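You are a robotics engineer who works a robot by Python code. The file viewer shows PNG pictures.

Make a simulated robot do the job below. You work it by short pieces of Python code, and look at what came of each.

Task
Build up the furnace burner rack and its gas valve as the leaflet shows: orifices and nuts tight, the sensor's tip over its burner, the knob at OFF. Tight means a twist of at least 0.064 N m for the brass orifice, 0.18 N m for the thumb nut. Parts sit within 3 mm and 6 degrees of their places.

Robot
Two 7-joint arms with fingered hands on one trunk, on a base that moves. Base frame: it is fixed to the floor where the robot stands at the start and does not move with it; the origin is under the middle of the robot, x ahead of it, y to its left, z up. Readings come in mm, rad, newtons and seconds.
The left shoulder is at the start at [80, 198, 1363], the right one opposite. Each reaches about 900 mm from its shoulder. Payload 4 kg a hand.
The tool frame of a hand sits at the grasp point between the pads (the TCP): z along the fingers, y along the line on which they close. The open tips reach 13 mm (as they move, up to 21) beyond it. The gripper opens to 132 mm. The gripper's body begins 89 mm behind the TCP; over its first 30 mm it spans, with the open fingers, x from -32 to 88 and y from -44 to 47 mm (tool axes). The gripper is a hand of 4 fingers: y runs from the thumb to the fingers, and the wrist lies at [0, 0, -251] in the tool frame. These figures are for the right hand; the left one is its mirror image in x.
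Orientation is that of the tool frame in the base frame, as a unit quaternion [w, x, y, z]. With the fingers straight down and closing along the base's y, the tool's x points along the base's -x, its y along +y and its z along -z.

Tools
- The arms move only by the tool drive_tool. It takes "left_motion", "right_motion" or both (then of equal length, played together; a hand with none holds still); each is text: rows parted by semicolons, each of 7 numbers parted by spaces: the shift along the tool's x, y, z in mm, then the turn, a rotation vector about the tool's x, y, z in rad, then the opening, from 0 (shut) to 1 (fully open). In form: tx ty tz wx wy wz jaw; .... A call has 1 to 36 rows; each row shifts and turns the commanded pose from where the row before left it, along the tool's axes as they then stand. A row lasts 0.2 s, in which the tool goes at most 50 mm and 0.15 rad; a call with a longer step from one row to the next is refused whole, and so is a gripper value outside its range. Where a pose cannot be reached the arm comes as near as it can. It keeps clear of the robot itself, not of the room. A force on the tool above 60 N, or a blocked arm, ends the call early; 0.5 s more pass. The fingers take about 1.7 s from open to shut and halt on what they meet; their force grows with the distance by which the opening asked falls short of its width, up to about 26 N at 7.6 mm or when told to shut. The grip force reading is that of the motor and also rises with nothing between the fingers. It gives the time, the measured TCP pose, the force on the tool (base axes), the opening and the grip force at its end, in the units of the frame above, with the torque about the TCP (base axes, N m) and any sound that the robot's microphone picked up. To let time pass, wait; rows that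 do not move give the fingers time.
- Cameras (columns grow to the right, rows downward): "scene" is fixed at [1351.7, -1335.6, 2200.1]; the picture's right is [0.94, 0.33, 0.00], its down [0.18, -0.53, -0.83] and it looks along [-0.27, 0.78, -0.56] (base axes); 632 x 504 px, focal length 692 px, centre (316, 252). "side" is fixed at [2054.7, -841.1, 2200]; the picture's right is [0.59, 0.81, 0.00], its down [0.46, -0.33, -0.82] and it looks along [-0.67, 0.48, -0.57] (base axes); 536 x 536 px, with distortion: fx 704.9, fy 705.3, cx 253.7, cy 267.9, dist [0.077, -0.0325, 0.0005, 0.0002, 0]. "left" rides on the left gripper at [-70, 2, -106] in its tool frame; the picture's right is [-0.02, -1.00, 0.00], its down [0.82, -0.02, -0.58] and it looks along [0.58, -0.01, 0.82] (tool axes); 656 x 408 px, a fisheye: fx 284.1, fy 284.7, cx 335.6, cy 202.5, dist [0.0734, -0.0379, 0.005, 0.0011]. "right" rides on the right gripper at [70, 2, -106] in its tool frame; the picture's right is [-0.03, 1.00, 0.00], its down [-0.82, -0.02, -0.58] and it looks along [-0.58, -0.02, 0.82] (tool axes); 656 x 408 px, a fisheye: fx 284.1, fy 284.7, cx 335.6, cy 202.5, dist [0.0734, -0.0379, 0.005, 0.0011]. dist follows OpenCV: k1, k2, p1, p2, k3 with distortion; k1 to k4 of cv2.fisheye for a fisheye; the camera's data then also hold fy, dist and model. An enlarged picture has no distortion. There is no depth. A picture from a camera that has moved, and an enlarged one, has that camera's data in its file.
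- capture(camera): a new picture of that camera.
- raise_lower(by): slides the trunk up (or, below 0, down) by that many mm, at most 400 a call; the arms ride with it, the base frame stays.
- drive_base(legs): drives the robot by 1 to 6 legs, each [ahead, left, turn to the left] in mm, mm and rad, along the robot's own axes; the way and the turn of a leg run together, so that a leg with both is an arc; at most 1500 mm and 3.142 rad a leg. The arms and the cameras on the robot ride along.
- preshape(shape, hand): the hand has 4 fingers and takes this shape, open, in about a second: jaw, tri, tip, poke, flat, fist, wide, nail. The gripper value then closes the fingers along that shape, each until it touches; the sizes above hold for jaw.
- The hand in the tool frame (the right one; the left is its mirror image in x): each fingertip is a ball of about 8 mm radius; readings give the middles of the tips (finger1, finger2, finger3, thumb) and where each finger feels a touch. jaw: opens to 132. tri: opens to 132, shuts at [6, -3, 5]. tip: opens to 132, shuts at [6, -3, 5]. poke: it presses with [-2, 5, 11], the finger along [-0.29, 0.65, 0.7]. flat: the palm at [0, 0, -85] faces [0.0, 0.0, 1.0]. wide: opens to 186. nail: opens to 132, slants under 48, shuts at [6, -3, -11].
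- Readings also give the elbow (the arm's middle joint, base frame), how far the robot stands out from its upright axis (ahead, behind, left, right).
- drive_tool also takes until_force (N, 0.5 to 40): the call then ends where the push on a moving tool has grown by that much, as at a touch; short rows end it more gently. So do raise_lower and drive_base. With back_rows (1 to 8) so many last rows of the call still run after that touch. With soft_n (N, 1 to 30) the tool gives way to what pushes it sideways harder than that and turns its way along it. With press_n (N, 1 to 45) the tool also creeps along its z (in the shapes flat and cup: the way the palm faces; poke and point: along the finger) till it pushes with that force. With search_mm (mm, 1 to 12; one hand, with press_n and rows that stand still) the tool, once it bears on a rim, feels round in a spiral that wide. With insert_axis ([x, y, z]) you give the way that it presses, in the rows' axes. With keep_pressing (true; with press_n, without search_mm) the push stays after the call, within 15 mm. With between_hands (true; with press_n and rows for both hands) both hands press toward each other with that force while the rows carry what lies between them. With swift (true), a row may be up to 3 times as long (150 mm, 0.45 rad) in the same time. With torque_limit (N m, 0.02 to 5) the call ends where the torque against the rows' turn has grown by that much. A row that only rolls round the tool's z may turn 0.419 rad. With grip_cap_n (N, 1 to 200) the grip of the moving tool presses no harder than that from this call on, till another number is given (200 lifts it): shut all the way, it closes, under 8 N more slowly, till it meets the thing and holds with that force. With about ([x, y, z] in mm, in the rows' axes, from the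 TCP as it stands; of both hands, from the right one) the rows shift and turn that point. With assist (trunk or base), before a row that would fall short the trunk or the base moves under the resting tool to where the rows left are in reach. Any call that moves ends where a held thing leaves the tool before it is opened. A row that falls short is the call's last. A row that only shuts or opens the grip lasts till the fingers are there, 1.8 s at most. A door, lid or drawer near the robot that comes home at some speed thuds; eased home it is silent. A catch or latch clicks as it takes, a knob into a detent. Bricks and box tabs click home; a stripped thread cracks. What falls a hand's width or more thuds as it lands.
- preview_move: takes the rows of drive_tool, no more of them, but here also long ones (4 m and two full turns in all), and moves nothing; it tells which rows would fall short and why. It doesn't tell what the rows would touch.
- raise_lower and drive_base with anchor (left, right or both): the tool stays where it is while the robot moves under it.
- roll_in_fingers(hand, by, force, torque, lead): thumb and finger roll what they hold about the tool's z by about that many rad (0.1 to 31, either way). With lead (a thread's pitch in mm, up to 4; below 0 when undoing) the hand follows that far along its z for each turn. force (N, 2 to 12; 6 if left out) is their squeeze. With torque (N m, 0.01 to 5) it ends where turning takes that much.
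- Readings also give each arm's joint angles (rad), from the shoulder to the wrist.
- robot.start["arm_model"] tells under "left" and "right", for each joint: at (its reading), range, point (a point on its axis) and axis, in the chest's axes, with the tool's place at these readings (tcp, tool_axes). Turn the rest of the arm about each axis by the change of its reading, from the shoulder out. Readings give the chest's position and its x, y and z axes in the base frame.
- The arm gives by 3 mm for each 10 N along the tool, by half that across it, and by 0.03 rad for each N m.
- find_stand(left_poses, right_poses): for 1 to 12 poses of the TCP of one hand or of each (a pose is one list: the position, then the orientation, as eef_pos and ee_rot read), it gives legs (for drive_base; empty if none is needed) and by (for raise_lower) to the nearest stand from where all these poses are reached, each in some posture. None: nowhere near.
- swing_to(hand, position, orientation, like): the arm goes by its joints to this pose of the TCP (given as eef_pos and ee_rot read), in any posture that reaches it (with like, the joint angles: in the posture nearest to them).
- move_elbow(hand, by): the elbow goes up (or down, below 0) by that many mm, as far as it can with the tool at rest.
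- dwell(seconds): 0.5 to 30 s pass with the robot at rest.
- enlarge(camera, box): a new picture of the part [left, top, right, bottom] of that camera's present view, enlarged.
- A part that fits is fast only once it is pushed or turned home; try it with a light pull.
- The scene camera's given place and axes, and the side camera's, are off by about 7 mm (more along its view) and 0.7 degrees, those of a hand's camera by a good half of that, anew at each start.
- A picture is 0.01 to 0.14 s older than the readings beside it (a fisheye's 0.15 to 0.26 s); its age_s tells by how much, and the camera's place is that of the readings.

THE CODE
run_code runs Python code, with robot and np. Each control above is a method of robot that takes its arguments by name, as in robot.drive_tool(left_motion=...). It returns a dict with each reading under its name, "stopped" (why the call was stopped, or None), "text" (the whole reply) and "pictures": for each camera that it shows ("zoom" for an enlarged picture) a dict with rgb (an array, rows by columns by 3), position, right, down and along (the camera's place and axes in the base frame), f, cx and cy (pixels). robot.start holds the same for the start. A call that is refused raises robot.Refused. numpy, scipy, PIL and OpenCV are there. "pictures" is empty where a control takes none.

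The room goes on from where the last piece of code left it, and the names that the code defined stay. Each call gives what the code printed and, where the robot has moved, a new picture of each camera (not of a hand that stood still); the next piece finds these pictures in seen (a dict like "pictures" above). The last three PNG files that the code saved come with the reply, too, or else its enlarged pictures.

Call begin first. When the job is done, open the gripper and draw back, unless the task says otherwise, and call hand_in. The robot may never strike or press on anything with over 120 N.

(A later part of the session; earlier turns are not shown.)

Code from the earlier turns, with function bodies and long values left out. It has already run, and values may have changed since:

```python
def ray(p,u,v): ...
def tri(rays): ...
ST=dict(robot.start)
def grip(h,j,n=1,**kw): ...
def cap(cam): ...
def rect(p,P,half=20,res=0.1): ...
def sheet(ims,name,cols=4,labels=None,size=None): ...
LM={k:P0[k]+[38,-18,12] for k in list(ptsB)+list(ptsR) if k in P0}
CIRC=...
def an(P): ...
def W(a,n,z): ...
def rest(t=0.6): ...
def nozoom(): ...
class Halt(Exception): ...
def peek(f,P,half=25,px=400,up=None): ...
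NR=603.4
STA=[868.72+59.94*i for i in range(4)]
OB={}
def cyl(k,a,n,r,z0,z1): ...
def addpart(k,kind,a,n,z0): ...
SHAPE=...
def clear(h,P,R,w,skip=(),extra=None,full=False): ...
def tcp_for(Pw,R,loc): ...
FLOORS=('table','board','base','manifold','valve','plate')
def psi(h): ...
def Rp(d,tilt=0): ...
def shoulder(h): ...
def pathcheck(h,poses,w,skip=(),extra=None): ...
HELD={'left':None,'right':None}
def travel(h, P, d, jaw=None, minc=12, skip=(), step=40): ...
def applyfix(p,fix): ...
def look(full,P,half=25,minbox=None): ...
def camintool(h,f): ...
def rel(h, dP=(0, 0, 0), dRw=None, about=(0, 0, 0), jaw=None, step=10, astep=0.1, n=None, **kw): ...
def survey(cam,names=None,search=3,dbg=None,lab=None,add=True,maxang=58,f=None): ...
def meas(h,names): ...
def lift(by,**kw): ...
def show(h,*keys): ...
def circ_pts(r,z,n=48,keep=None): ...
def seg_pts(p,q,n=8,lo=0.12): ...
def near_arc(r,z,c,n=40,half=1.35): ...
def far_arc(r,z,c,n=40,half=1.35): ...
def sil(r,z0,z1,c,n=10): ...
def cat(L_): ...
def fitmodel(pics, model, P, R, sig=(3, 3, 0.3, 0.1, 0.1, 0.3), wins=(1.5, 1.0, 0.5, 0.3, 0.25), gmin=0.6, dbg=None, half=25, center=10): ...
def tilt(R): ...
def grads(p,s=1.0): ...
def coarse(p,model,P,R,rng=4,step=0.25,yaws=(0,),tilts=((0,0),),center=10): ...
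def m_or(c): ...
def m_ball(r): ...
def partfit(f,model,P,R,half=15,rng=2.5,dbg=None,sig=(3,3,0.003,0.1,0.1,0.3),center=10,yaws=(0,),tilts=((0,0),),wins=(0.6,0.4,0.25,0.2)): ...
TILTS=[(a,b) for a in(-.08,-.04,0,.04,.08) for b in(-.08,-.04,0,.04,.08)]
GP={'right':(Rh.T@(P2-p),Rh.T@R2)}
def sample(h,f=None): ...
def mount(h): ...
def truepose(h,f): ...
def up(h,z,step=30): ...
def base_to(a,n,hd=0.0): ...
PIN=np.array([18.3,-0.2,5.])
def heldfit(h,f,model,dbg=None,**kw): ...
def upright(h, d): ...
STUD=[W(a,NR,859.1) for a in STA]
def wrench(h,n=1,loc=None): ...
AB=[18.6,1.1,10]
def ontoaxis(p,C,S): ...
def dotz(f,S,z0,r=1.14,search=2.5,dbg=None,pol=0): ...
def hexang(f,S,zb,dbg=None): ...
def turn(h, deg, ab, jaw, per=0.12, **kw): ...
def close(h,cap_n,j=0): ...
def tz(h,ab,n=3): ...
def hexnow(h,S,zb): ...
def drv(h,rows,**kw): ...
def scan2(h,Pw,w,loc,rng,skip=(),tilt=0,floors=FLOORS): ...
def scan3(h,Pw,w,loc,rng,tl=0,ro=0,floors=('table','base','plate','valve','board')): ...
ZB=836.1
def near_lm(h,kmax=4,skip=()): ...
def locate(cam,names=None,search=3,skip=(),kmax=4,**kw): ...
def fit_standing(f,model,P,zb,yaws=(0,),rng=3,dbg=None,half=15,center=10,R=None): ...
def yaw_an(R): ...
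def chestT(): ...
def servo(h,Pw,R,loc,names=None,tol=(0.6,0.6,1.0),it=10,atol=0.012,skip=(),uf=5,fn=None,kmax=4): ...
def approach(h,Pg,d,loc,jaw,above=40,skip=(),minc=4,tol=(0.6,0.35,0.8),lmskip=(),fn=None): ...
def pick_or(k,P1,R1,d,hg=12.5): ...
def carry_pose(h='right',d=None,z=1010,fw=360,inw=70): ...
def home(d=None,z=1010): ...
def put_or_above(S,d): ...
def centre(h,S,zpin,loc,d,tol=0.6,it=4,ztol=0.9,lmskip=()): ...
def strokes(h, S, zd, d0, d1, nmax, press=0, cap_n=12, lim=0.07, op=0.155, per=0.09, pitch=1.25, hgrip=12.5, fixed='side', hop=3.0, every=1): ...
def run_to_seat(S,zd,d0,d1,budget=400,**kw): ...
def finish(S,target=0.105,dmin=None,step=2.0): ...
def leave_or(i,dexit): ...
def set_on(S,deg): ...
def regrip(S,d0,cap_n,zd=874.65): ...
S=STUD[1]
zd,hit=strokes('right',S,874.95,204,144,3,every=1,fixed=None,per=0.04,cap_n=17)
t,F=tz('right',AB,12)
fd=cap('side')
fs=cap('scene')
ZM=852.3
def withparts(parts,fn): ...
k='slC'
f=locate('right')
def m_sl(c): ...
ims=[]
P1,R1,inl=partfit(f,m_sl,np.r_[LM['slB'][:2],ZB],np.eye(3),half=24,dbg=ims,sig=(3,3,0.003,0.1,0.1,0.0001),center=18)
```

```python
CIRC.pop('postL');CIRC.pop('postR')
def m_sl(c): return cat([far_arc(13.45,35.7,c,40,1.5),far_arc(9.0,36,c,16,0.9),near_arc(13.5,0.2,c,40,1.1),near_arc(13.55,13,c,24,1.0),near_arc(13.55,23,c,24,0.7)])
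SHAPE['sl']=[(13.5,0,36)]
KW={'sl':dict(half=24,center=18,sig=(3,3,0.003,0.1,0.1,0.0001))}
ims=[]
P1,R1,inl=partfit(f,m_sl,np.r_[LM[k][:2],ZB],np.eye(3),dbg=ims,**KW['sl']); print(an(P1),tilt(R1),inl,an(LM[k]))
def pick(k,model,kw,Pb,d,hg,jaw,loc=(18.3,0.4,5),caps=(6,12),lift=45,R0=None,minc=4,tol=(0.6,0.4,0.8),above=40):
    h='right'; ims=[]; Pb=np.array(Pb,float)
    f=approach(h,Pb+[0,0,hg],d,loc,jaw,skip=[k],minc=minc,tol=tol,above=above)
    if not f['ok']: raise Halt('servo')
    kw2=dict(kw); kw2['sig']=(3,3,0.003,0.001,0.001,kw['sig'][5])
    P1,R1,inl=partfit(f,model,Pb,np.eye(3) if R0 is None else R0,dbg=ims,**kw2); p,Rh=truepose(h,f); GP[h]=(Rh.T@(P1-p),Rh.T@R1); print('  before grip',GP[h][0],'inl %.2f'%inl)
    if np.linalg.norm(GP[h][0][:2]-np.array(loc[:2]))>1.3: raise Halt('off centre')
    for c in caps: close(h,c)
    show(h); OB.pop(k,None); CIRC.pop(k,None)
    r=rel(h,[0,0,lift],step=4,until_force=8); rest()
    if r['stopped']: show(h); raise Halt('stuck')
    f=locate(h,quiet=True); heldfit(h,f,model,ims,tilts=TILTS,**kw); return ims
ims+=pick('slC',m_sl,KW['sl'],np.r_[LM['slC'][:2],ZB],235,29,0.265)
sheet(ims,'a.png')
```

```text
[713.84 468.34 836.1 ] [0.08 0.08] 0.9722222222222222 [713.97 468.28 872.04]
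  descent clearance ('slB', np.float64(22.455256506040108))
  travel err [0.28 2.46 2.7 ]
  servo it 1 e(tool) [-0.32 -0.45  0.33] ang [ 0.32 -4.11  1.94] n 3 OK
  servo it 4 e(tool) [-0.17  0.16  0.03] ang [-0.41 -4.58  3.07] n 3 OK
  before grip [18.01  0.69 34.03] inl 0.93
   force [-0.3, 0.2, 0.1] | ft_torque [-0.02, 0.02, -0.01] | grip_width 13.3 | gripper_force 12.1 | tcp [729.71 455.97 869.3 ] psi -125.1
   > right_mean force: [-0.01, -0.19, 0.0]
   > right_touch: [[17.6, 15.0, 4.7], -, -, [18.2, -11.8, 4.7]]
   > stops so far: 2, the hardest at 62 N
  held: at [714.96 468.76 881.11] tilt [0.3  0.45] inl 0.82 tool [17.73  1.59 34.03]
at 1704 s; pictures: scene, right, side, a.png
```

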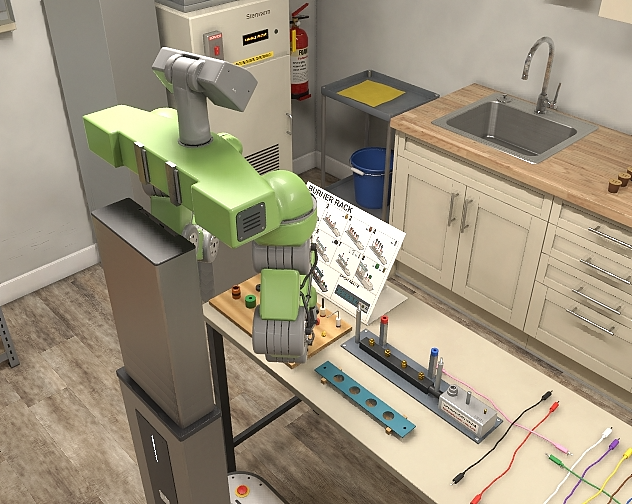

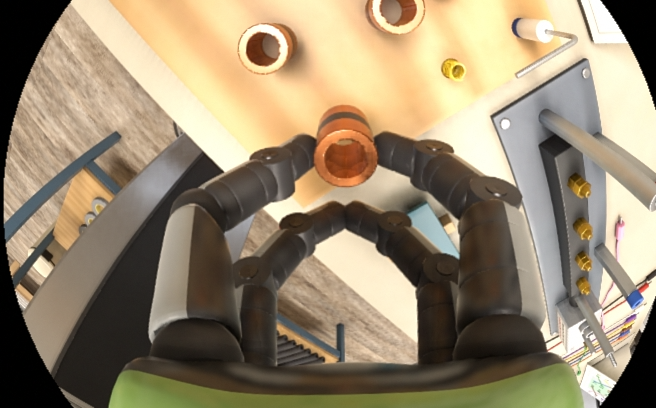

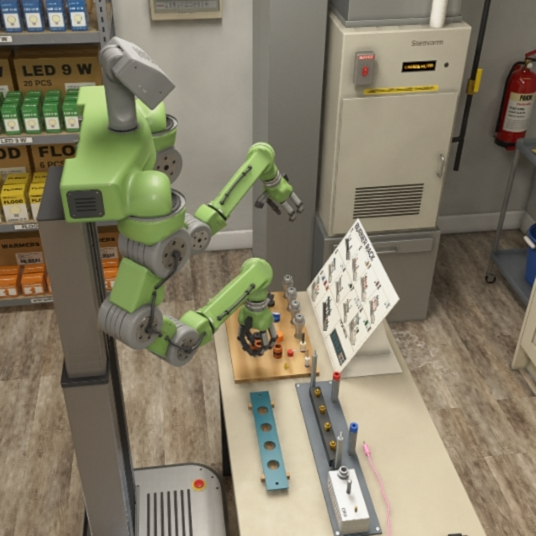

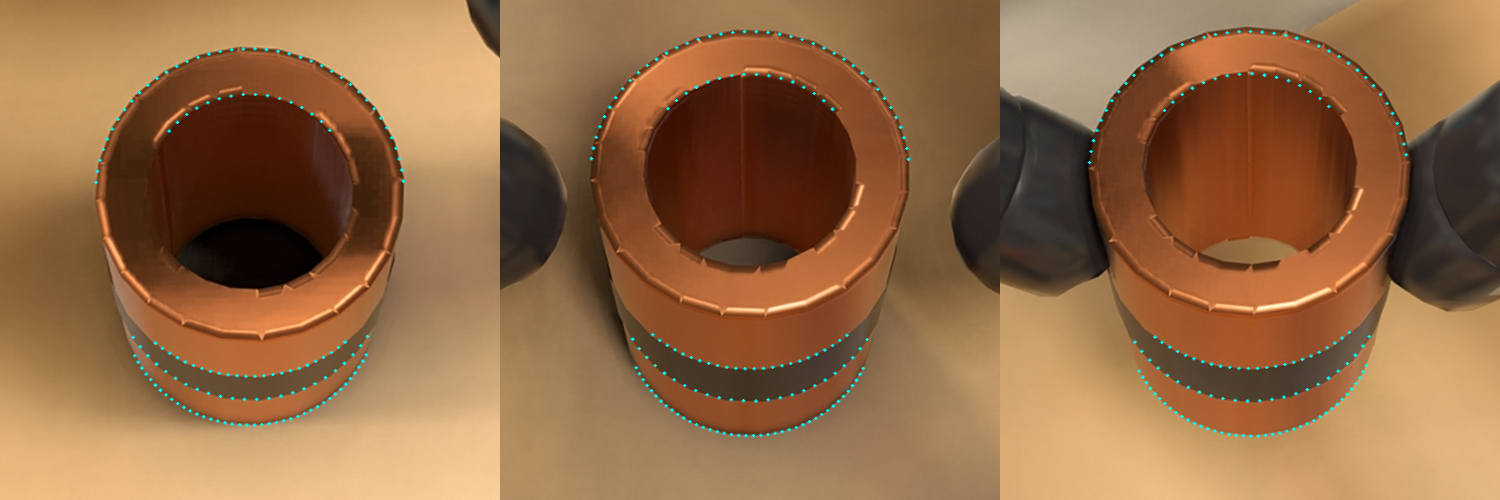

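```python
def setheld(r,hgt):
    g=GP['right'][0]; HELD['right']=np.array([[g[0],g[1],g[2]-z,r] for z in np.arange(r*0.6,hgt,5)])
def over(model,kw,B,d,zentry,zsafe=985,skip=(),w=28,tol=0.35,hook=None):
    h='right'; ims=[]; A=lambda z: np.r_[B[:2],z]
    travel(h,tcp_for(A(zsafe),Rp(d),GP[h][0]),d,minc=8)
    rest(); f=locate(h,quiet=True); heldfit(h,f,model,tilts=TILTS,**kw); R=upright(h,d); g=GP[h][0]
    c=pathcheck(h,[(tcp_for(A(z),R,g),R) for z in np.arange(B[2],zsafe,4)],w,FLOORS+tuple(skip)); print('  lean',tilt(-R),'clear',c)
    if c[1]<2: raise Halt('clearance')
    f=servo(h,A(zsafe),R,g,tol=(1,1,3),skip=skip)
    for dz,tl in((28,(1,1,2)),(3.5,(tol,tol,1.0))):
        if zentry+dz>zsafe-3: continue
        p,Rh=truepose(h,f); r=rel(h,A(zentry+dz+0.7)-(p+Rh@g),step=5,until_force=3)
        if r['stopped']: raise Halt('touch')
        f=servo(h,A(zentry+dz),R,g,tol=tl,skip=skip); P2,R2,inl=heldfit(h,f,model,ims if dz<5 else None,**kw); g=GP[h][0]
        if dz>5 and hook: hook(f)
        if np.linalg.norm(tilt(R2))>1.3: R=upright(h,d)
    for i in range(2):
        if np.linalg.norm((P2-B)[:2])<tol*1.5 and np.linalg.norm(tilt(R2))<1.5: break
        f=servo(h,A(zentry+3.5),R,g,tol=(tol,tol,1.0),skip=skip); P2,R2,inl=heldfit(h,f,model,**kw); g=GP[h][0]
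    return f,P2,ims
def sink(model,kw,B,P2,uf=3,extra=2.0,step=2,skip=(),dbg=None):
    h='right'; r=rel(h,[0,0,B[2]-P2[2]-extra],step=step,until_force=uf); rest()
    f=locate(h,quiet=True,skip=skip); P2,R2,inl=heldfit(h,f,model,dbg,**kw); print('  left to go %.1f'%(P2[2]-B[2]),'F',an(ST[h+'_mean force'])); return f,P2
def leave(jaw,dz,step=5):
    h='right'; grip(h,jaw); rest(0.5); HELD[h]=None
    r=rel(h,[0,0,dz],step=step,until_force=3)
    if r['stopped']: raise Halt('touch on the way up')
setheld(13.5,36); home(180,z=1025); base_to(900,140)
B=W(STA[3],NR,ZM)
f,P2,ims=over(m_sl,KW['sl'],B,145,874.6,skip=['o4'],hook=lambda f:print('  hex4',hexang(f,STUD[3],852.35)))
sheet(ims,'a.png')
```

```text
base [893.99 135.44   0.  ] -0.000 None
  travel err [ 6.05 -0.1   0.87]
  held: at [1053.92  602.36  985.56] tilt [-0.65  1.38] inl 0.78 tool [17.76  1.83 34.02]
  lean [ 0.97 -1.03] clear ('o3', np.float64(14.23112608220706))
  servo it 1 e(tool) [-0.18  0.2   0.11] ang [4.45 3.42 0.51] n 4 OK
  servo it 0 e(tool) [-0.92 -0.13  1.29] ang [3.73 4.34 0.4 ] n 2 OK
  held: at [1049.19  604.15  903.9 ] tilt [-0.04 -0.16] inl 0.70 tool [17.83  1.78 34.02]
  hex4 (np.float64(-22.6), np.float64(0.47))
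  servo it 0 e(tool) [0.05 0.22 0.1 ] ang [3.43 2.89 0.88] n 2 OK
  held: at [1048.33  603.54  878.21] tilt [ 0.13 -0.37] inl 0.69 tool [17.87  1.74 34.02]
at 1719 s; pictures: scene, right, left, side, a.png
```

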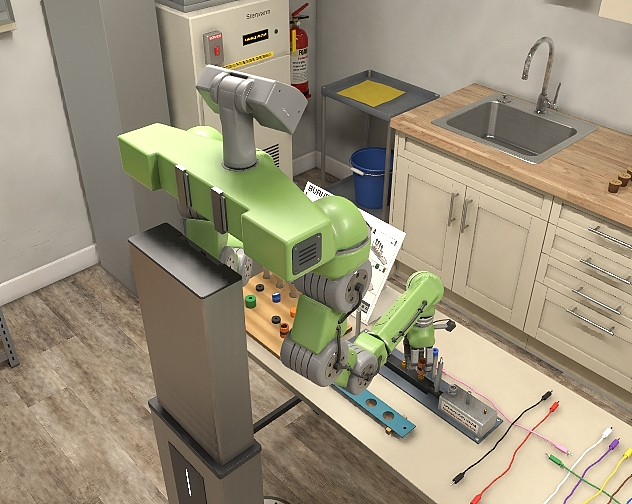

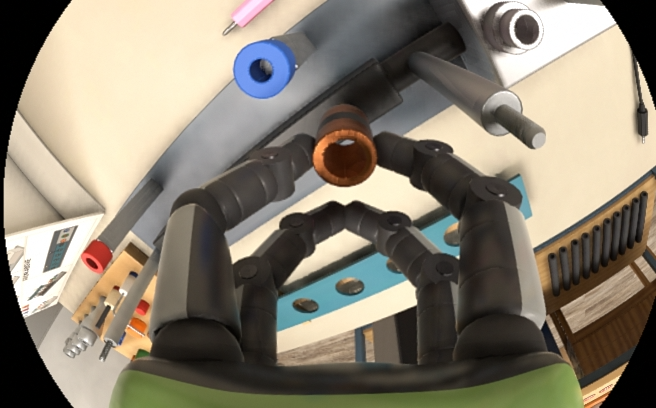

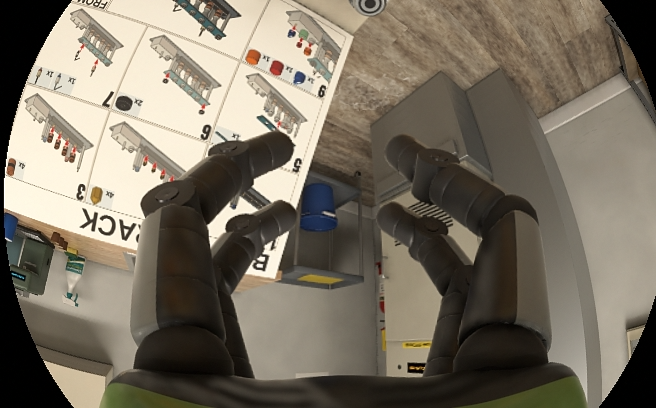

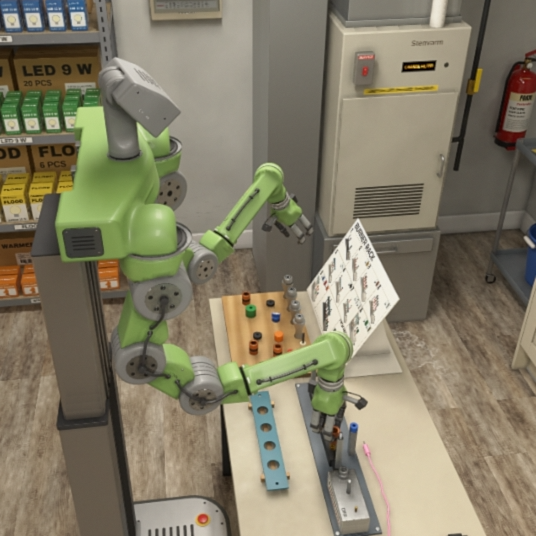

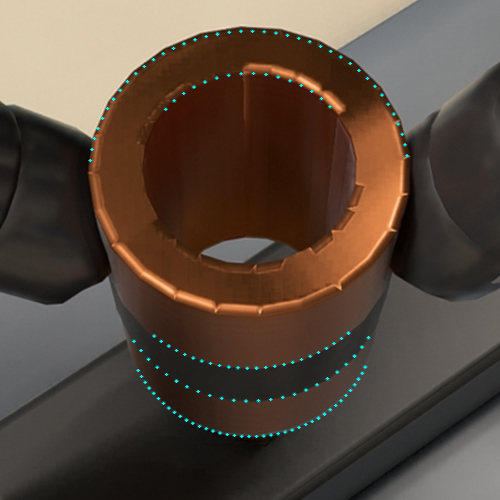

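```python
fs=cap('scene'); ims=[]; print([hexang(fs,STUD[i],852.35,ims) for i in range(4)]); sheet(ims,'b.png',size=300)
ims=[]; f,P2=sink(m_sl,KW['sl'],B,P2,skip=['o4'],dbg=ims); show('right')
ims+=[(255*(peek(ff,B+[0,0,20],35,500)['rgb']/255.)**0.7).astype(np.uint8) for ff in(cap('side'),cap('scene'))]
sheet(ims,'a.png')
```

```text
[(np.float64(-24.0), np.float64(0.37)), (np.float64(30.0), np.float64(0.33)), (np.float64(3.8), np.float64(0.75)), (np.float64(-23.5), np.float64(0.54))]
  held: at [1048.09  603.61  851.02] tilt [ 0.09 -0.47] inl 0.71 tool [17.89  1.83 34.01]
  left to go -1.3 F [-0.2  -0.17  0.03]
   force [0.2, 1.1, -0.2] | ft_torque [-0.02, -0.04, -0.02] | grip_width 13.3 | gripper_force 12.1 | tcp [1038.01  590.87  884.5 ] psi 145.0
   > right_mean force: [-0.26, -0.05, 0.03]
   > right_touch: [[17.6, 13.7, 4.4], -, -, [17.7, -11.3, 4.6]]
   > stops so far: 2, the hardest at 62 N
at 1723 s; pictures: scene, right, side, b.png, a.png
```

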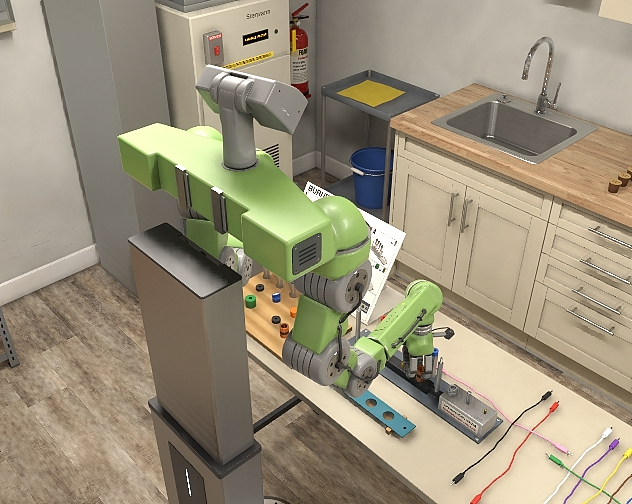

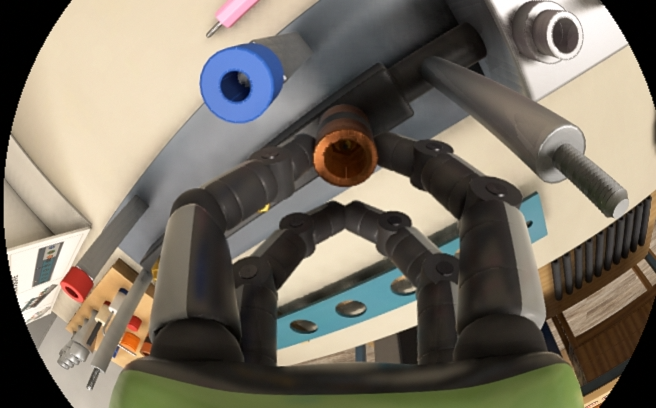

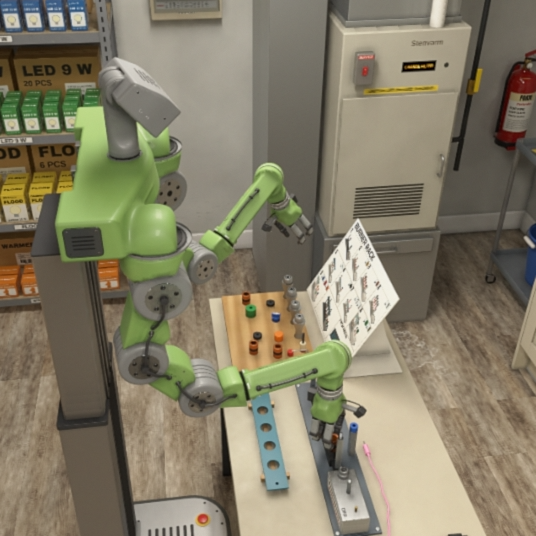

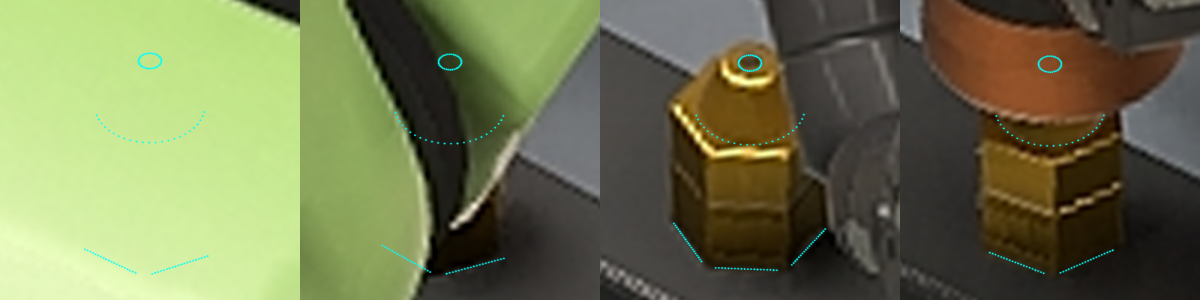

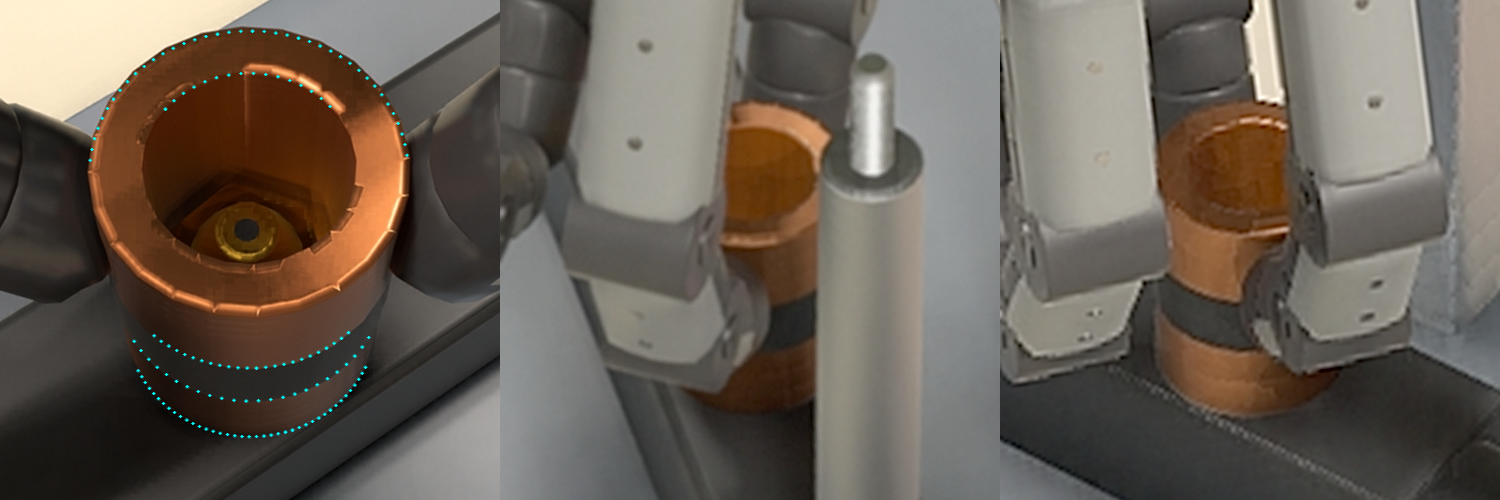

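```python
def seat(N=2.5,dz=5,step=0.6):
    h='right'; r=rel(h,[0,0,-dz],step=step,until_force=N); rest(); print('  seat',bool(r['stopped']),'F',an(ST[h+'_mean force'])); return bool(r['stopped'])
def check_part(model,kw,B,cams=('right',),dbg=None,skip=(),R=None):
    pics=[]
    for c in cams:
        ff=locate(c,quiet=True,skip=skip) if c=='right' else cap(c); pics.append(look(ff,B+[0,0,kw['center']],kw['half']+5))
    P,R,inl=fitmodel(pics,model,B,np.eye(3) if R is None else R,sig=(2,2,2,0.05,0.05,kw['sig'][5]),wins=(1.2,0.8,0.5,0.3,0.25),dbg=dbg,half=kw['half'],center=kw['center'])
    print('  part off its place by',an(P-B),'tilt',tilt(R),'inl %.2f'%inl); return P,R
seat(); f=locate('right',quiet=True,skip=['o4']); heldfit('right',f,m_sl,**KW['sl'])
leave(0.255,130); rest(); CIRC.pop('o4'); addpart('s4','sl',STA[3],NR,ZM); ims=[]
check_part(m_sl,KW['sl'],B,('right','scene','side'),ims); sheet(ims,'a.png')
```

```text
STOP: stopped in row 3 (right hand): the force on the tool changed by as much as was asked; the commanded pose now l
  seat True F [ 0.43 -0.05  0.88]
  held: at [1047.57  603.25  850.68] tilt [ 0.31 -0.21] inl 0.72 tool [17.69  1.97 34.01]
  part off its place by [-1.09  0.34 -0.18] tilt [ 0.83 -0.24] inl 0.73
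at 1733 s; pictures: scene, right, side, a.png
```

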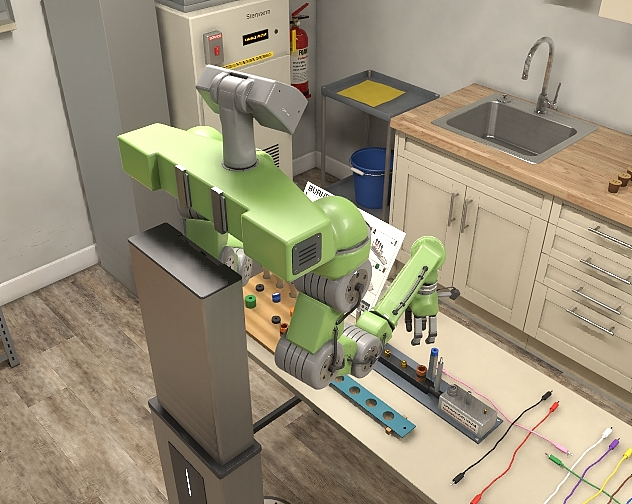

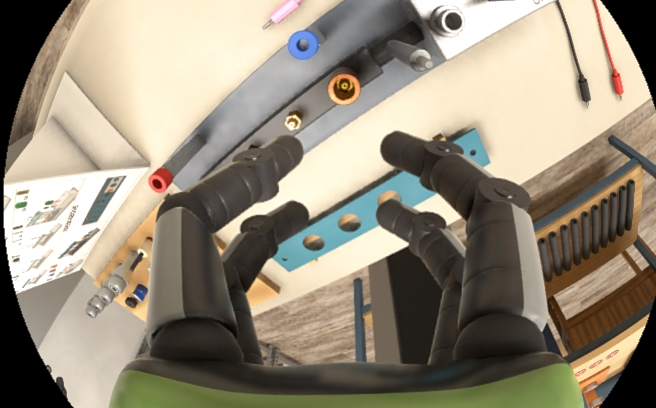

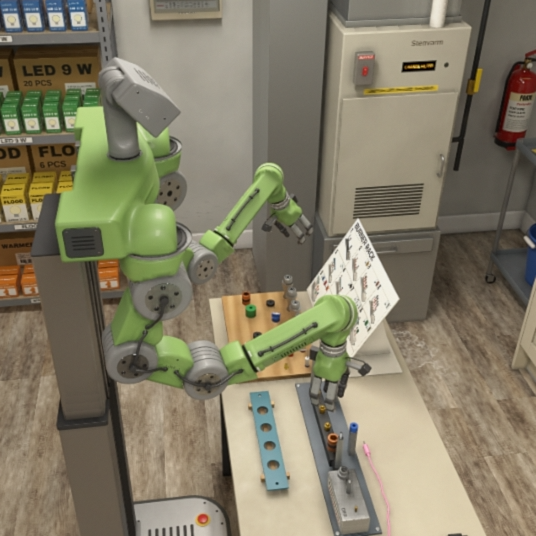

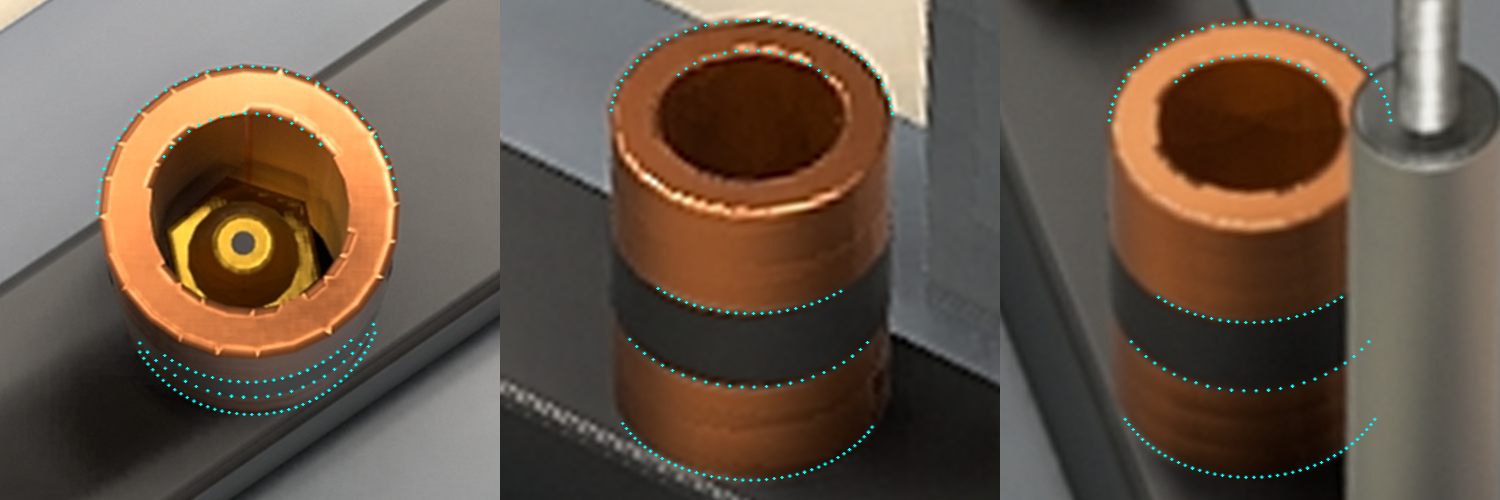

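```python
def bestpsi(Pw,w,loc,rng,skip):
    o=[]
    for d in rng:
        R=Rp(d); c=min(clear('right',tcp_for(Pw+[0,0,z],R,loc),R,w,skip=FLOORS+tuple(skip))[1] for z in(0,15,30,60)); o.append((round(float(c),1),d))
    o.sort(reverse=True); print('  best headings',o[:5]); return o[0][1]
def do_sleeve(k,i,d,basepick,baseput):
    home(180,z=1025)
    for b in basepick: base_to(*b)
    P=np.r_[LM[k][:2],ZB]; dp=bestpsi(P+[0,0,29],35,PIN,range(100,245,5),[k])
    travel('right',tcp_for(P+[0,0,130],Rp(dp),PIN),dp,jaw=0.265)
    ims=pick(k,m_sl,KW['sl'],P,dp,29,0.265); GP['right'][0][2]-=1.3
    setheld(13.5,36); home(180,z=1025)
    for b in baseput: base_to(*b)
    B=W(STA[i],NR,ZM); o='o%d'%(i+1)
    f,P2,im2=over(m_sl,KW['sl'],B,d,874.6,skip=[o],w=30)
    f,P2=sink(m_sl,KW['sl'],B,P2,skip=[o],extra=-0.8)
    if P2[2]-B[2]>3: raise Halt('sleeve stuck')
    if not seat(): raise Halt('no seat')
    leave(0.255,130); rest(); CIRC.pop(o); addpart('s%d'%(i+1),'sl',STA[i],NR,ZM); ims=[]
    check_part(m_sl,KW['sl'],B,('right','side'),ims); sheet(ims,'a.png',size=400)
do_sleeve('slB',0,212,[(760,135)],[(860,140)])
```

```text
base [755.29 135.28   0.  ] -0.001 None
  best headings [(29.2, 205), (27.4, 200), (26.7, 210), (25.8, 195), (24.3, 190)]
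  travel err [ 1.93 -2.21  1.1 ]
  descent clearance ('nutB', np.float64(29.006357056118112))
  servo it 1 e(tool) [-0.42 -0.3  -0.09] ang [-6.85 -0.49 -6.32] n 2 OK
  servo it 2 e(tool) [-0.12 -0.35 -0.37] ang [ 0.06 -1.49 -1.35] n 2 OK
  before grip [18.08  0.03 33.63] inl 0.87
   force [0.3, 0.6, 0.2] | ft_torque [0.0, 0.01, 0.0] | grip_width 14.3 | gripper_force 12.0 | tcp [664.6  443.55 868.  ] psi -155.1
   > right_mean force: [-0.2, 0.3, 0.17]
   > right_touch: [[17.8, 12.7, 4.1], -, -, [18.1, -12.7, 5.5]]
   > stops so far: 2, the hardest at 62 N
  held: at [657.2  460.42 879.19] tilt [-0.74  0.34] inl 0.70 tool [17.7   0.34 33.62]
  base [864.53 139.97   0.  ] 0.001 None
  travel err [-4.17 -0.02  0.68]
  held: at [864.48 602.86 987.45] tilt [-0.57  0.63] inl 0.99 tool [18.33  0.47 32.32]
  lean [ 0.56 -0.47] clear ('o2', np.float64(10.913332900828275))
  servo it 2 e(tool) [ 0.25 -0.38 -0.62] ang [-5.6   4.86  0.86] n 4 OK
  servo it 0 e(tool) [ 0.54 -0.44  1.18] ang [-5.76  4.04  1.28] n 3 OK
  held: at [869.41 603.29 903.77] tilt [-0.2  -0.65] inl 0.95 tool [18.43  0.57 32.32]
  servo it 0 e(tool) [ 0.27 -0.11 -0.22] ang [-7.34  4.45  0.98] n 3 OK
  held: at [869.19 603.43 877.9 ] tilt [-1.51 -1.51] inl 0.94 tool [18.48  0.88 32.31]
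  servo it 1 e(tool) [ 0.21  0.02 -0.  ] ang [1.   7.44 0.7 ] n 3 OK
  held: at [868.8  603.21 878.1 ] tilt [-0.47  0.07] inl 0.96 tool [18.49  0.86 32.31]
  held: at [869.35 603.3  853.71] tilt [0.46 0.84] inl 0.93 tool [18.51  0.95 32.31]
  left to go 1.4 F [-0.11  0.21 -0.22]
  STOP: stopped in row 5 (right hand): the force on the tool changed by as much as was asked; the commanded pose now l
  seat True F [ 0.15 -0.33  0.89]
  part off its place by [ 0.78  0.57 -0.23] tilt [-0.25  0.19] inl 0.80
at 1785 s; pictures: scene, right, left, side, a.png
```

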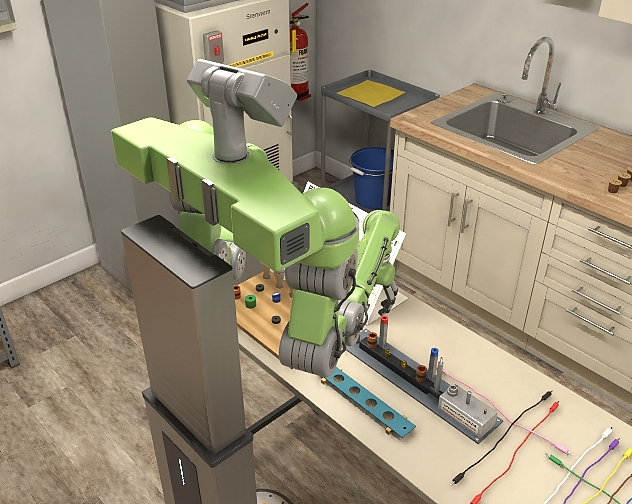

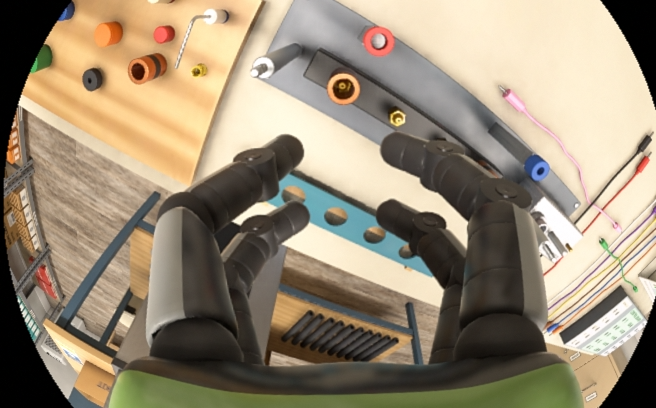

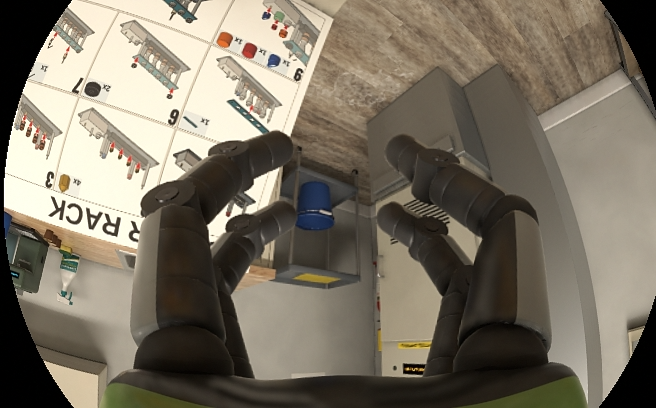

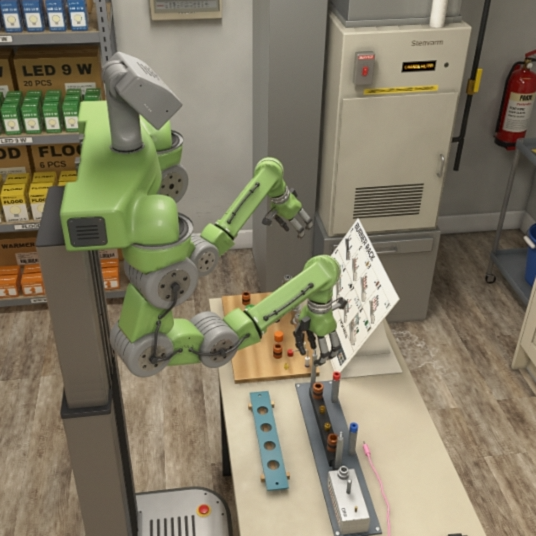

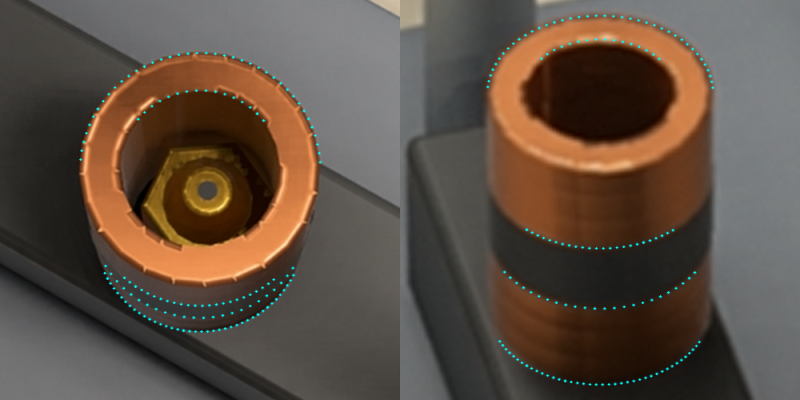

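```python
print('2 first'); bestpsi(W(STA[1],NR,ZM+29),33,PIN,range(-180,180,5),['o2'])
print('then 3'); withparts([('s2','sl',STA[1],NR,ZM)],lambda:bestpsi(W(STA[2],NR,ZM+29),33,PIN,range(-180,180,5),['o3']))
print('3 first'); bestpsi(W(STA[2],NR,ZM+29),33,PIN,range(-180,180,5),['o3'])
print('then 2'); withparts([('s3','sl',STA[2],NR,ZM)],lambda:bestpsi(W(STA[1],NR,ZM+29),33,PIN,range(-180,180,5),['o2']))
f=locate('right'); fd=cap('side')
q1=peek(f,W(735,585,870),45,600); q2=peek(fd,W(735,585,870),45,600); sheet([q1['rgb'],q2['rgb']],'a.png')
```

```text
2 first
  best headings [(21.0, -90), (18.0, -95), (17.7, -85), (14.9, -100), (14.8, -80)]
then 3
  best headings [(12.4, 90), (9.0, 85), (8.7, 95), (8.3, -85), (5.8, 155)]
3 first
  best headings [(20.9, 90), (17.9, 85), (17.6, 95), (14.8, 80), (14.6, 100)]
then 2
  best headings [(12.4, -90), (9.0, -95), (8.7, -85), (8.0, 85), (5.8, 155)]
  locate right [ 0.72  0.44  0.48  0.47 -0.55 -0.76] {'redS': 0.04, 'o2': 0.03, 'blueS': 0.03, 'slD': 0.06}
at 1785 s; pictures: a.png
```

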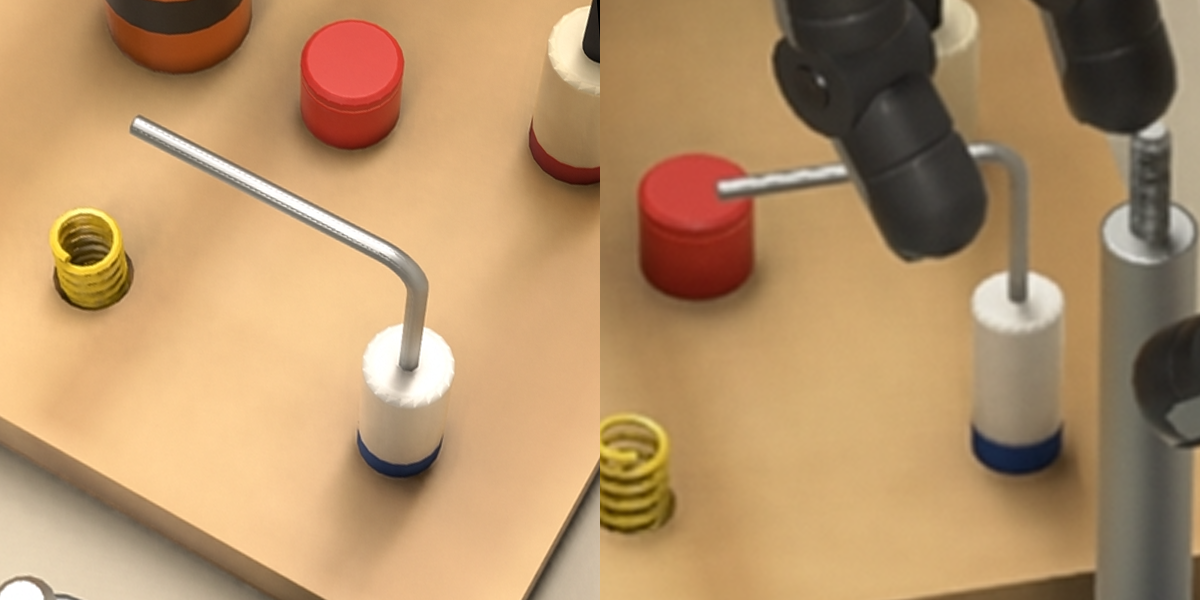

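```python
for nm,a_,b_ in(('tip',(135,125),(120,188)),('bodytop',(409,366),(418,298)),('armnear',(365,243),(370,152))):
    P,e=tri([ray(q1,*a_),ray(q2,*b_)]); print(nm,an(P),e); LM['sen_'+nm]=P
a,n,_=an(LM['sen_bodytop']); OB['sen']=[]; addpart('sen','sen',a,n,ZB)
for t in np.linspace(0,1,14): a1,n1,z1=an(LM['sen_tip']*t+LM['sen_bodytop']*(1-t)); cyl('sen',a1,n1,2.5,an(LM['sen_tip'])[2]-2,an(LM['sen_tip'])[2]+2)
do_sleeve('slD',1,200,[(760,135)],[(850,140)])
```

```text
tip [734.51 557.89 896.91] [0.12 0.12]
bodytop [734.48 603.59 866.07] [0.22 0.22]
armnear [735.21 595.5  897.65] [0.24 0.24]
  base [760.51 139.88   0.  ] -0.001 None
  best headings [(25.0, 165), (24.7, 160), (23.2, 170), (22.9, 155), (21.6, 175)]
  descent clearance ('spring', np.float64(25.273145063110277))
  servo it 0 e(tool) [-0.98 -0.3   1.74] ang [-1.66 -7.98 -7.69] n 4 OK
  servo it 1 e(tool) [ 0.11 -0.26  0.5 ] ang [-1.13 -7.17  1.28] n 3 OK
  before grip [18.36  0.4  34.5 ] inl 0.92
   force [0.1, -0.2, -0.5] | ft_torque [0.0, -0.01, -0.01] | grip_width 13.5 | gripper_force 11.9 | tcp [675.93 509.32 868.9 ] psi 165.0
   > right_mean force: [0.01, 0.12, -0.18]
   > right_touch: [[18.3, 14.9, 5.3], -, -, [17.7, -11.0, 4.2]]
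   > stops so far: 2, the hardest at 62 N
  held: at [681.57 527.09 879.8 ] tilt [0.63 0.24] inl 0.75 tool [18.17  1.84 34.49]
  base [846.7  138.12   0.  ] -0.000 None
  travel err [-3.19 -1.25  0.71]
  held: at [926.03 603.29 985.83] tilt [-0.91  0.74] inl 0.97 tool [18.59  1.87 33.19]
  lean [ 0.41 -0.79] clear ('s1', np.float64(11.8520364408386))
  servo it 1 e(tool) [-0.56  0.71  0.08] ang [ 3.79  6.39 -3.08] n 2 OK
  servo it 0 e(tool) [0.03 0.73 0.22] ang [ 4.09  7.12 -0.32] n 1 OK
  held: at [928.   603.21 902.82] tilt [-1.05 -0.2 ] inl 0.93 tool [18.67  1.91 33.19]
  servo it 10 e(tool) [ 0.38  0.25 -0.13] ang [ 0.97  2.09 -2.08] n 1 NOT OK
  held: at [928.52 602.94 877.96] tilt [-0.7  -0.29] inl 0.97 tool [18.67  1.86 33.19]
  held: at [929.08 603.22 852.91] tilt [-0.5   0.09] inl 0.99 tool [18.49  1.84 33.18]
  left to go 0.6 F [ 0.3   0.19 -0.12]
  STOP: stopped in row 5 (right hand): the force on the tool changed by as much as was asked; the commanded pose now l
  seat True F [0.03 0.01 0.91]
  part off its place by [ 0.1  -0.19 -0.18] tilt [-0.12 -0.02] inl 0.75
at 1839 s; pictures: scene, right, left, side, a.png
```

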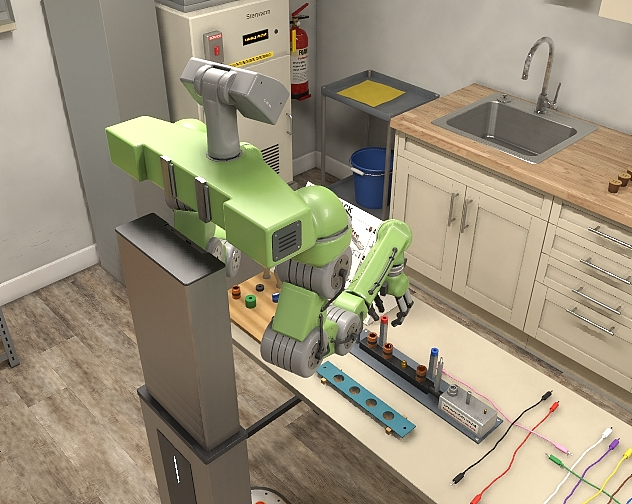

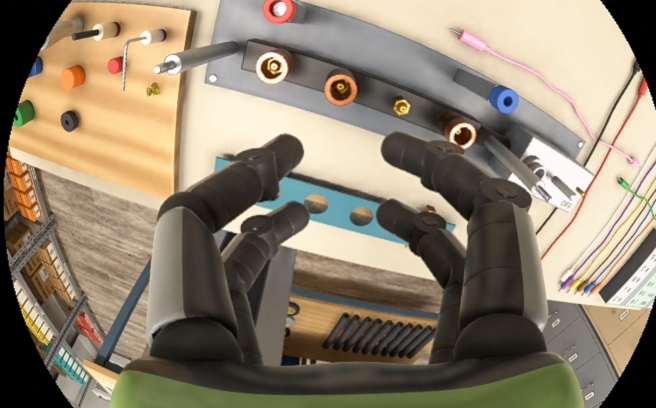

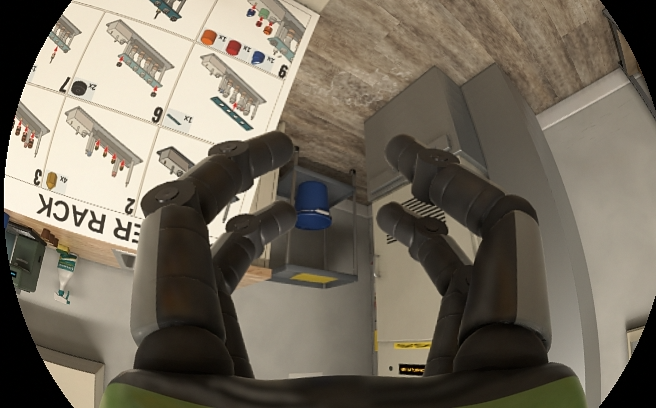

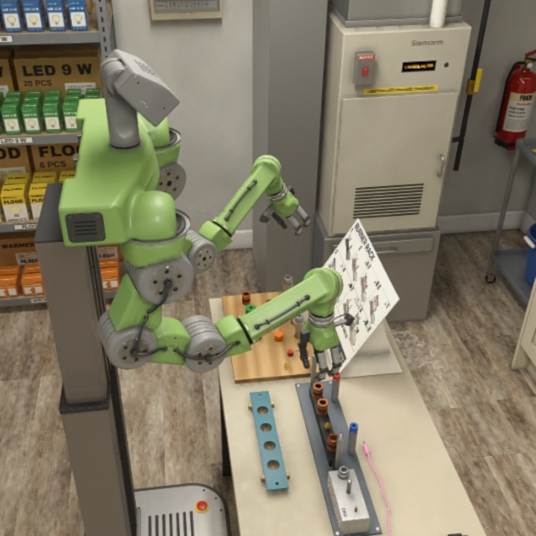

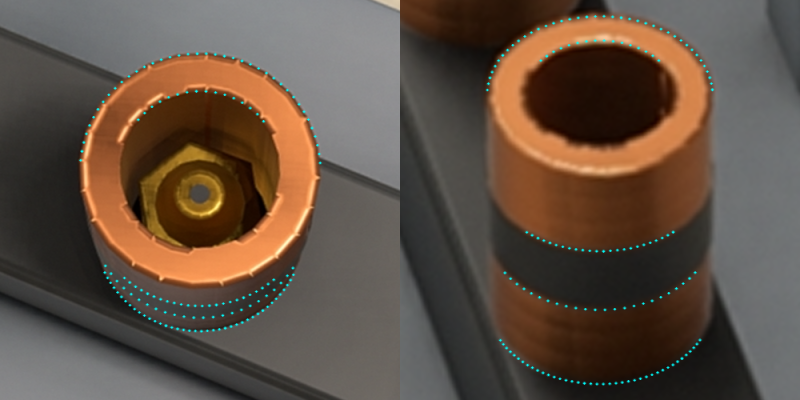

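```python
f=locate('right',kmax=6); fd=cap('side'); fs=cap('scene')
for k in('boltFL','boltFR','reg','stem','shaft'): print(k,an(LM[k]))
LM['boltBL']=W(798.5,658,826); LM['boltBR']=W(1264,658,826)
ims=[];lab=[]
for k in('boltFL','boltBL','boltFR','boltBR','reg','stem','shaft'):
    for ff in(f,fs,fd):
        z=look(ff,LM[k],16); ims.append(rect(z,LM[k],14,0.14) if z is not None else np.zeros((201,201,3),np.uint8)); lab.append(k)
sheet([ims[3*i+j] for j in range(3) for i in range(7)],'a.png',7,[lab[3*i+j] for j in range(3) for i in range(7)])
```

```text
locate right [ 0.93 -0.65  0.25 -0.56 -0.6   0.18] {'blueS': 0.01, 'o3': 0.03}
boltFL [798.51 566.47 826.48]
boltFR [1263.05  566.6   827.11]
reg [1149.91  602.77  897.96]
stem [1197.34  603.56  915.31]
shaft [1248.01  607.37  890.29]
at 1839 s; pictures: a.png
```

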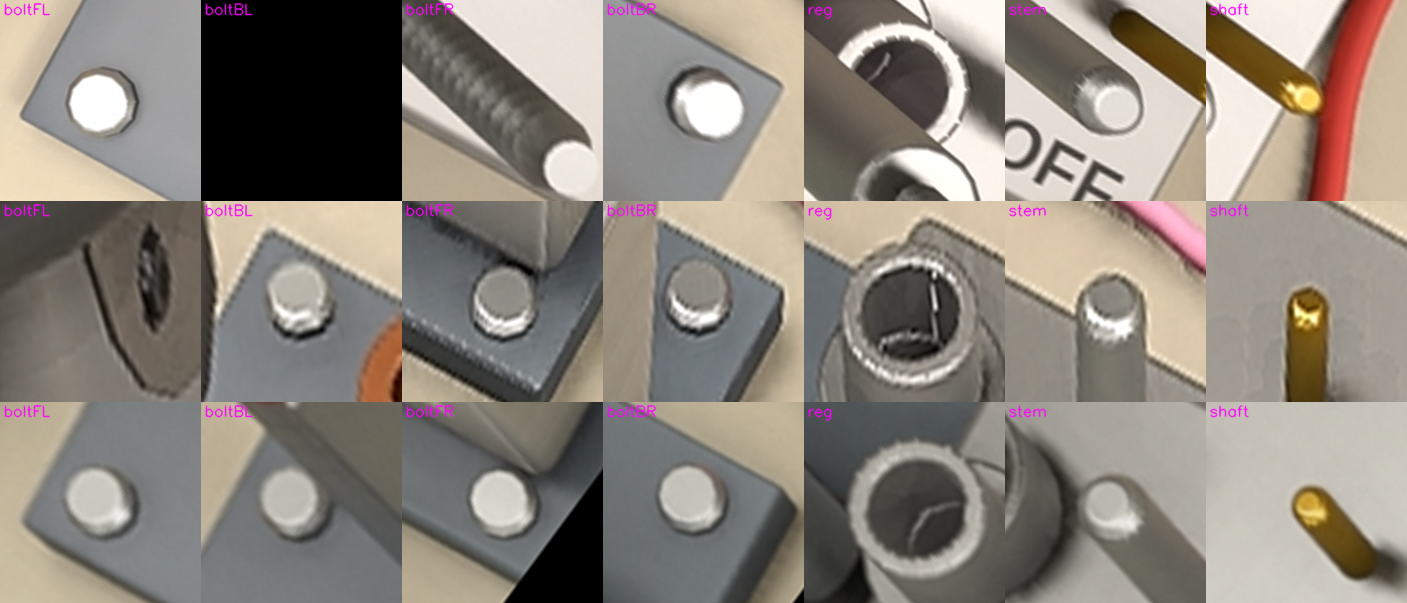

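```python
for k,i,o in(('sls1',0,(0.62,0.69)),('sls2',1,(0.03,-0.2)),('sls4',3,(-0.57,0.19))):
    LM[k]=W(STA[i]+o[0],NR+o[1],888.2); CIRC[k]=(9,1)
def travel_ok(): pass
do_sleeve('slA',2,90,[(720,65),(540,65)],[(720,65),(880,140)])
```

```text
base [720.28  64.21   0.  ] 0.002 None
  base [537.95  66.93   0.  ] -0.001 None
  best headings [(39.2, 105), (37.6, 100), (37.3, 110), (35.1, 115), (32.9, 120)]
  descent clearance ('nutA', np.float64(38.78337746619378))
  servo it 0 e(tool) [ 0.32 -0.49  0.49] ang [ 1.07 -5.2   0.46] n 3 OK
  servo it 1 e(tool) [-0.5   0.01  0.04] ang [ 1.87 -6.21 -0.28] n 1 OK
  before grip [17.91  0.5  34.03] inl 0.89
   force [0.2, 0.3, -0.2] | ft_torque [0.03, 0.05, 0.02] | grip_width 12.9 | gripper_force 12.4 | tcp [402.21 461.58 870.2 ] psi 105.0
   > right_mean force: [0.16, 0.15, 0.14]
   > right_touch: [[17.7, 15.2, 4.4], -, -, [19.0, -11.2, 5.6]]
   > stops so far: 2, the hardest at 62 N
  held: at [419.91 465.94 880.21] tilt [-0.12 -0.16] inl 0.68 tool [17.58  1.79 34.04]
  travel err [-0.25  4.61  1.8 ]
  base [724.47  67.78   0.  ] -0.002 None
  base [877.75 139.61   0.  ] -0.002 None
  held: at [988.19 601.79 984.82] tilt [-0.25 -0.31] inl 0.94 tool [18.16  1.73 32.74]
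  lean [0.21 0.39] clear ('s2', np.float64(10.349446750473234))
  servo it 1 e(tool) [-0.09 -0.1  -0.98] ang [-4.71  4.54 -0.98] n 2 OK
  servo it 0 e(tool) [ 0.85 -0.29  1.39] ang [-3.58  4.45 -0.86] n 1 OK
  held: at [987.81 603.06 903.99] tilt [-0.38  0.6 ] inl 0.87 tool [18.23  1.79 32.74]
  servo it 4 e(tool) [ 0.19 -0.14  0.04] ang [-5.15  1.79 -2.12] n 2 OK
  held: at [988.55 603.36 878.14] tilt [-0.57  0.33] inl 0.91 tool [18.37  1.69 32.74]
  held: at [988.53 603.1  853.77] tilt [-0.62  0.51] inl 0.90 tool [18.39  1.69 32.74]
  left to go 1.5 F [ 0.23 -0.21 -0.16]
  STOP: stopped in row 6 (right hand): the force on the tool changed by as much as was asked; the commanded pose now l
  seat True F [ 0.21 -0.1   0.44]
  part off its place by [-0.01  0.57  0.09] tilt [ 0.32 -0.11] inl 0.82
at 1896 s; pictures: scene, right, left, side, a.png
```

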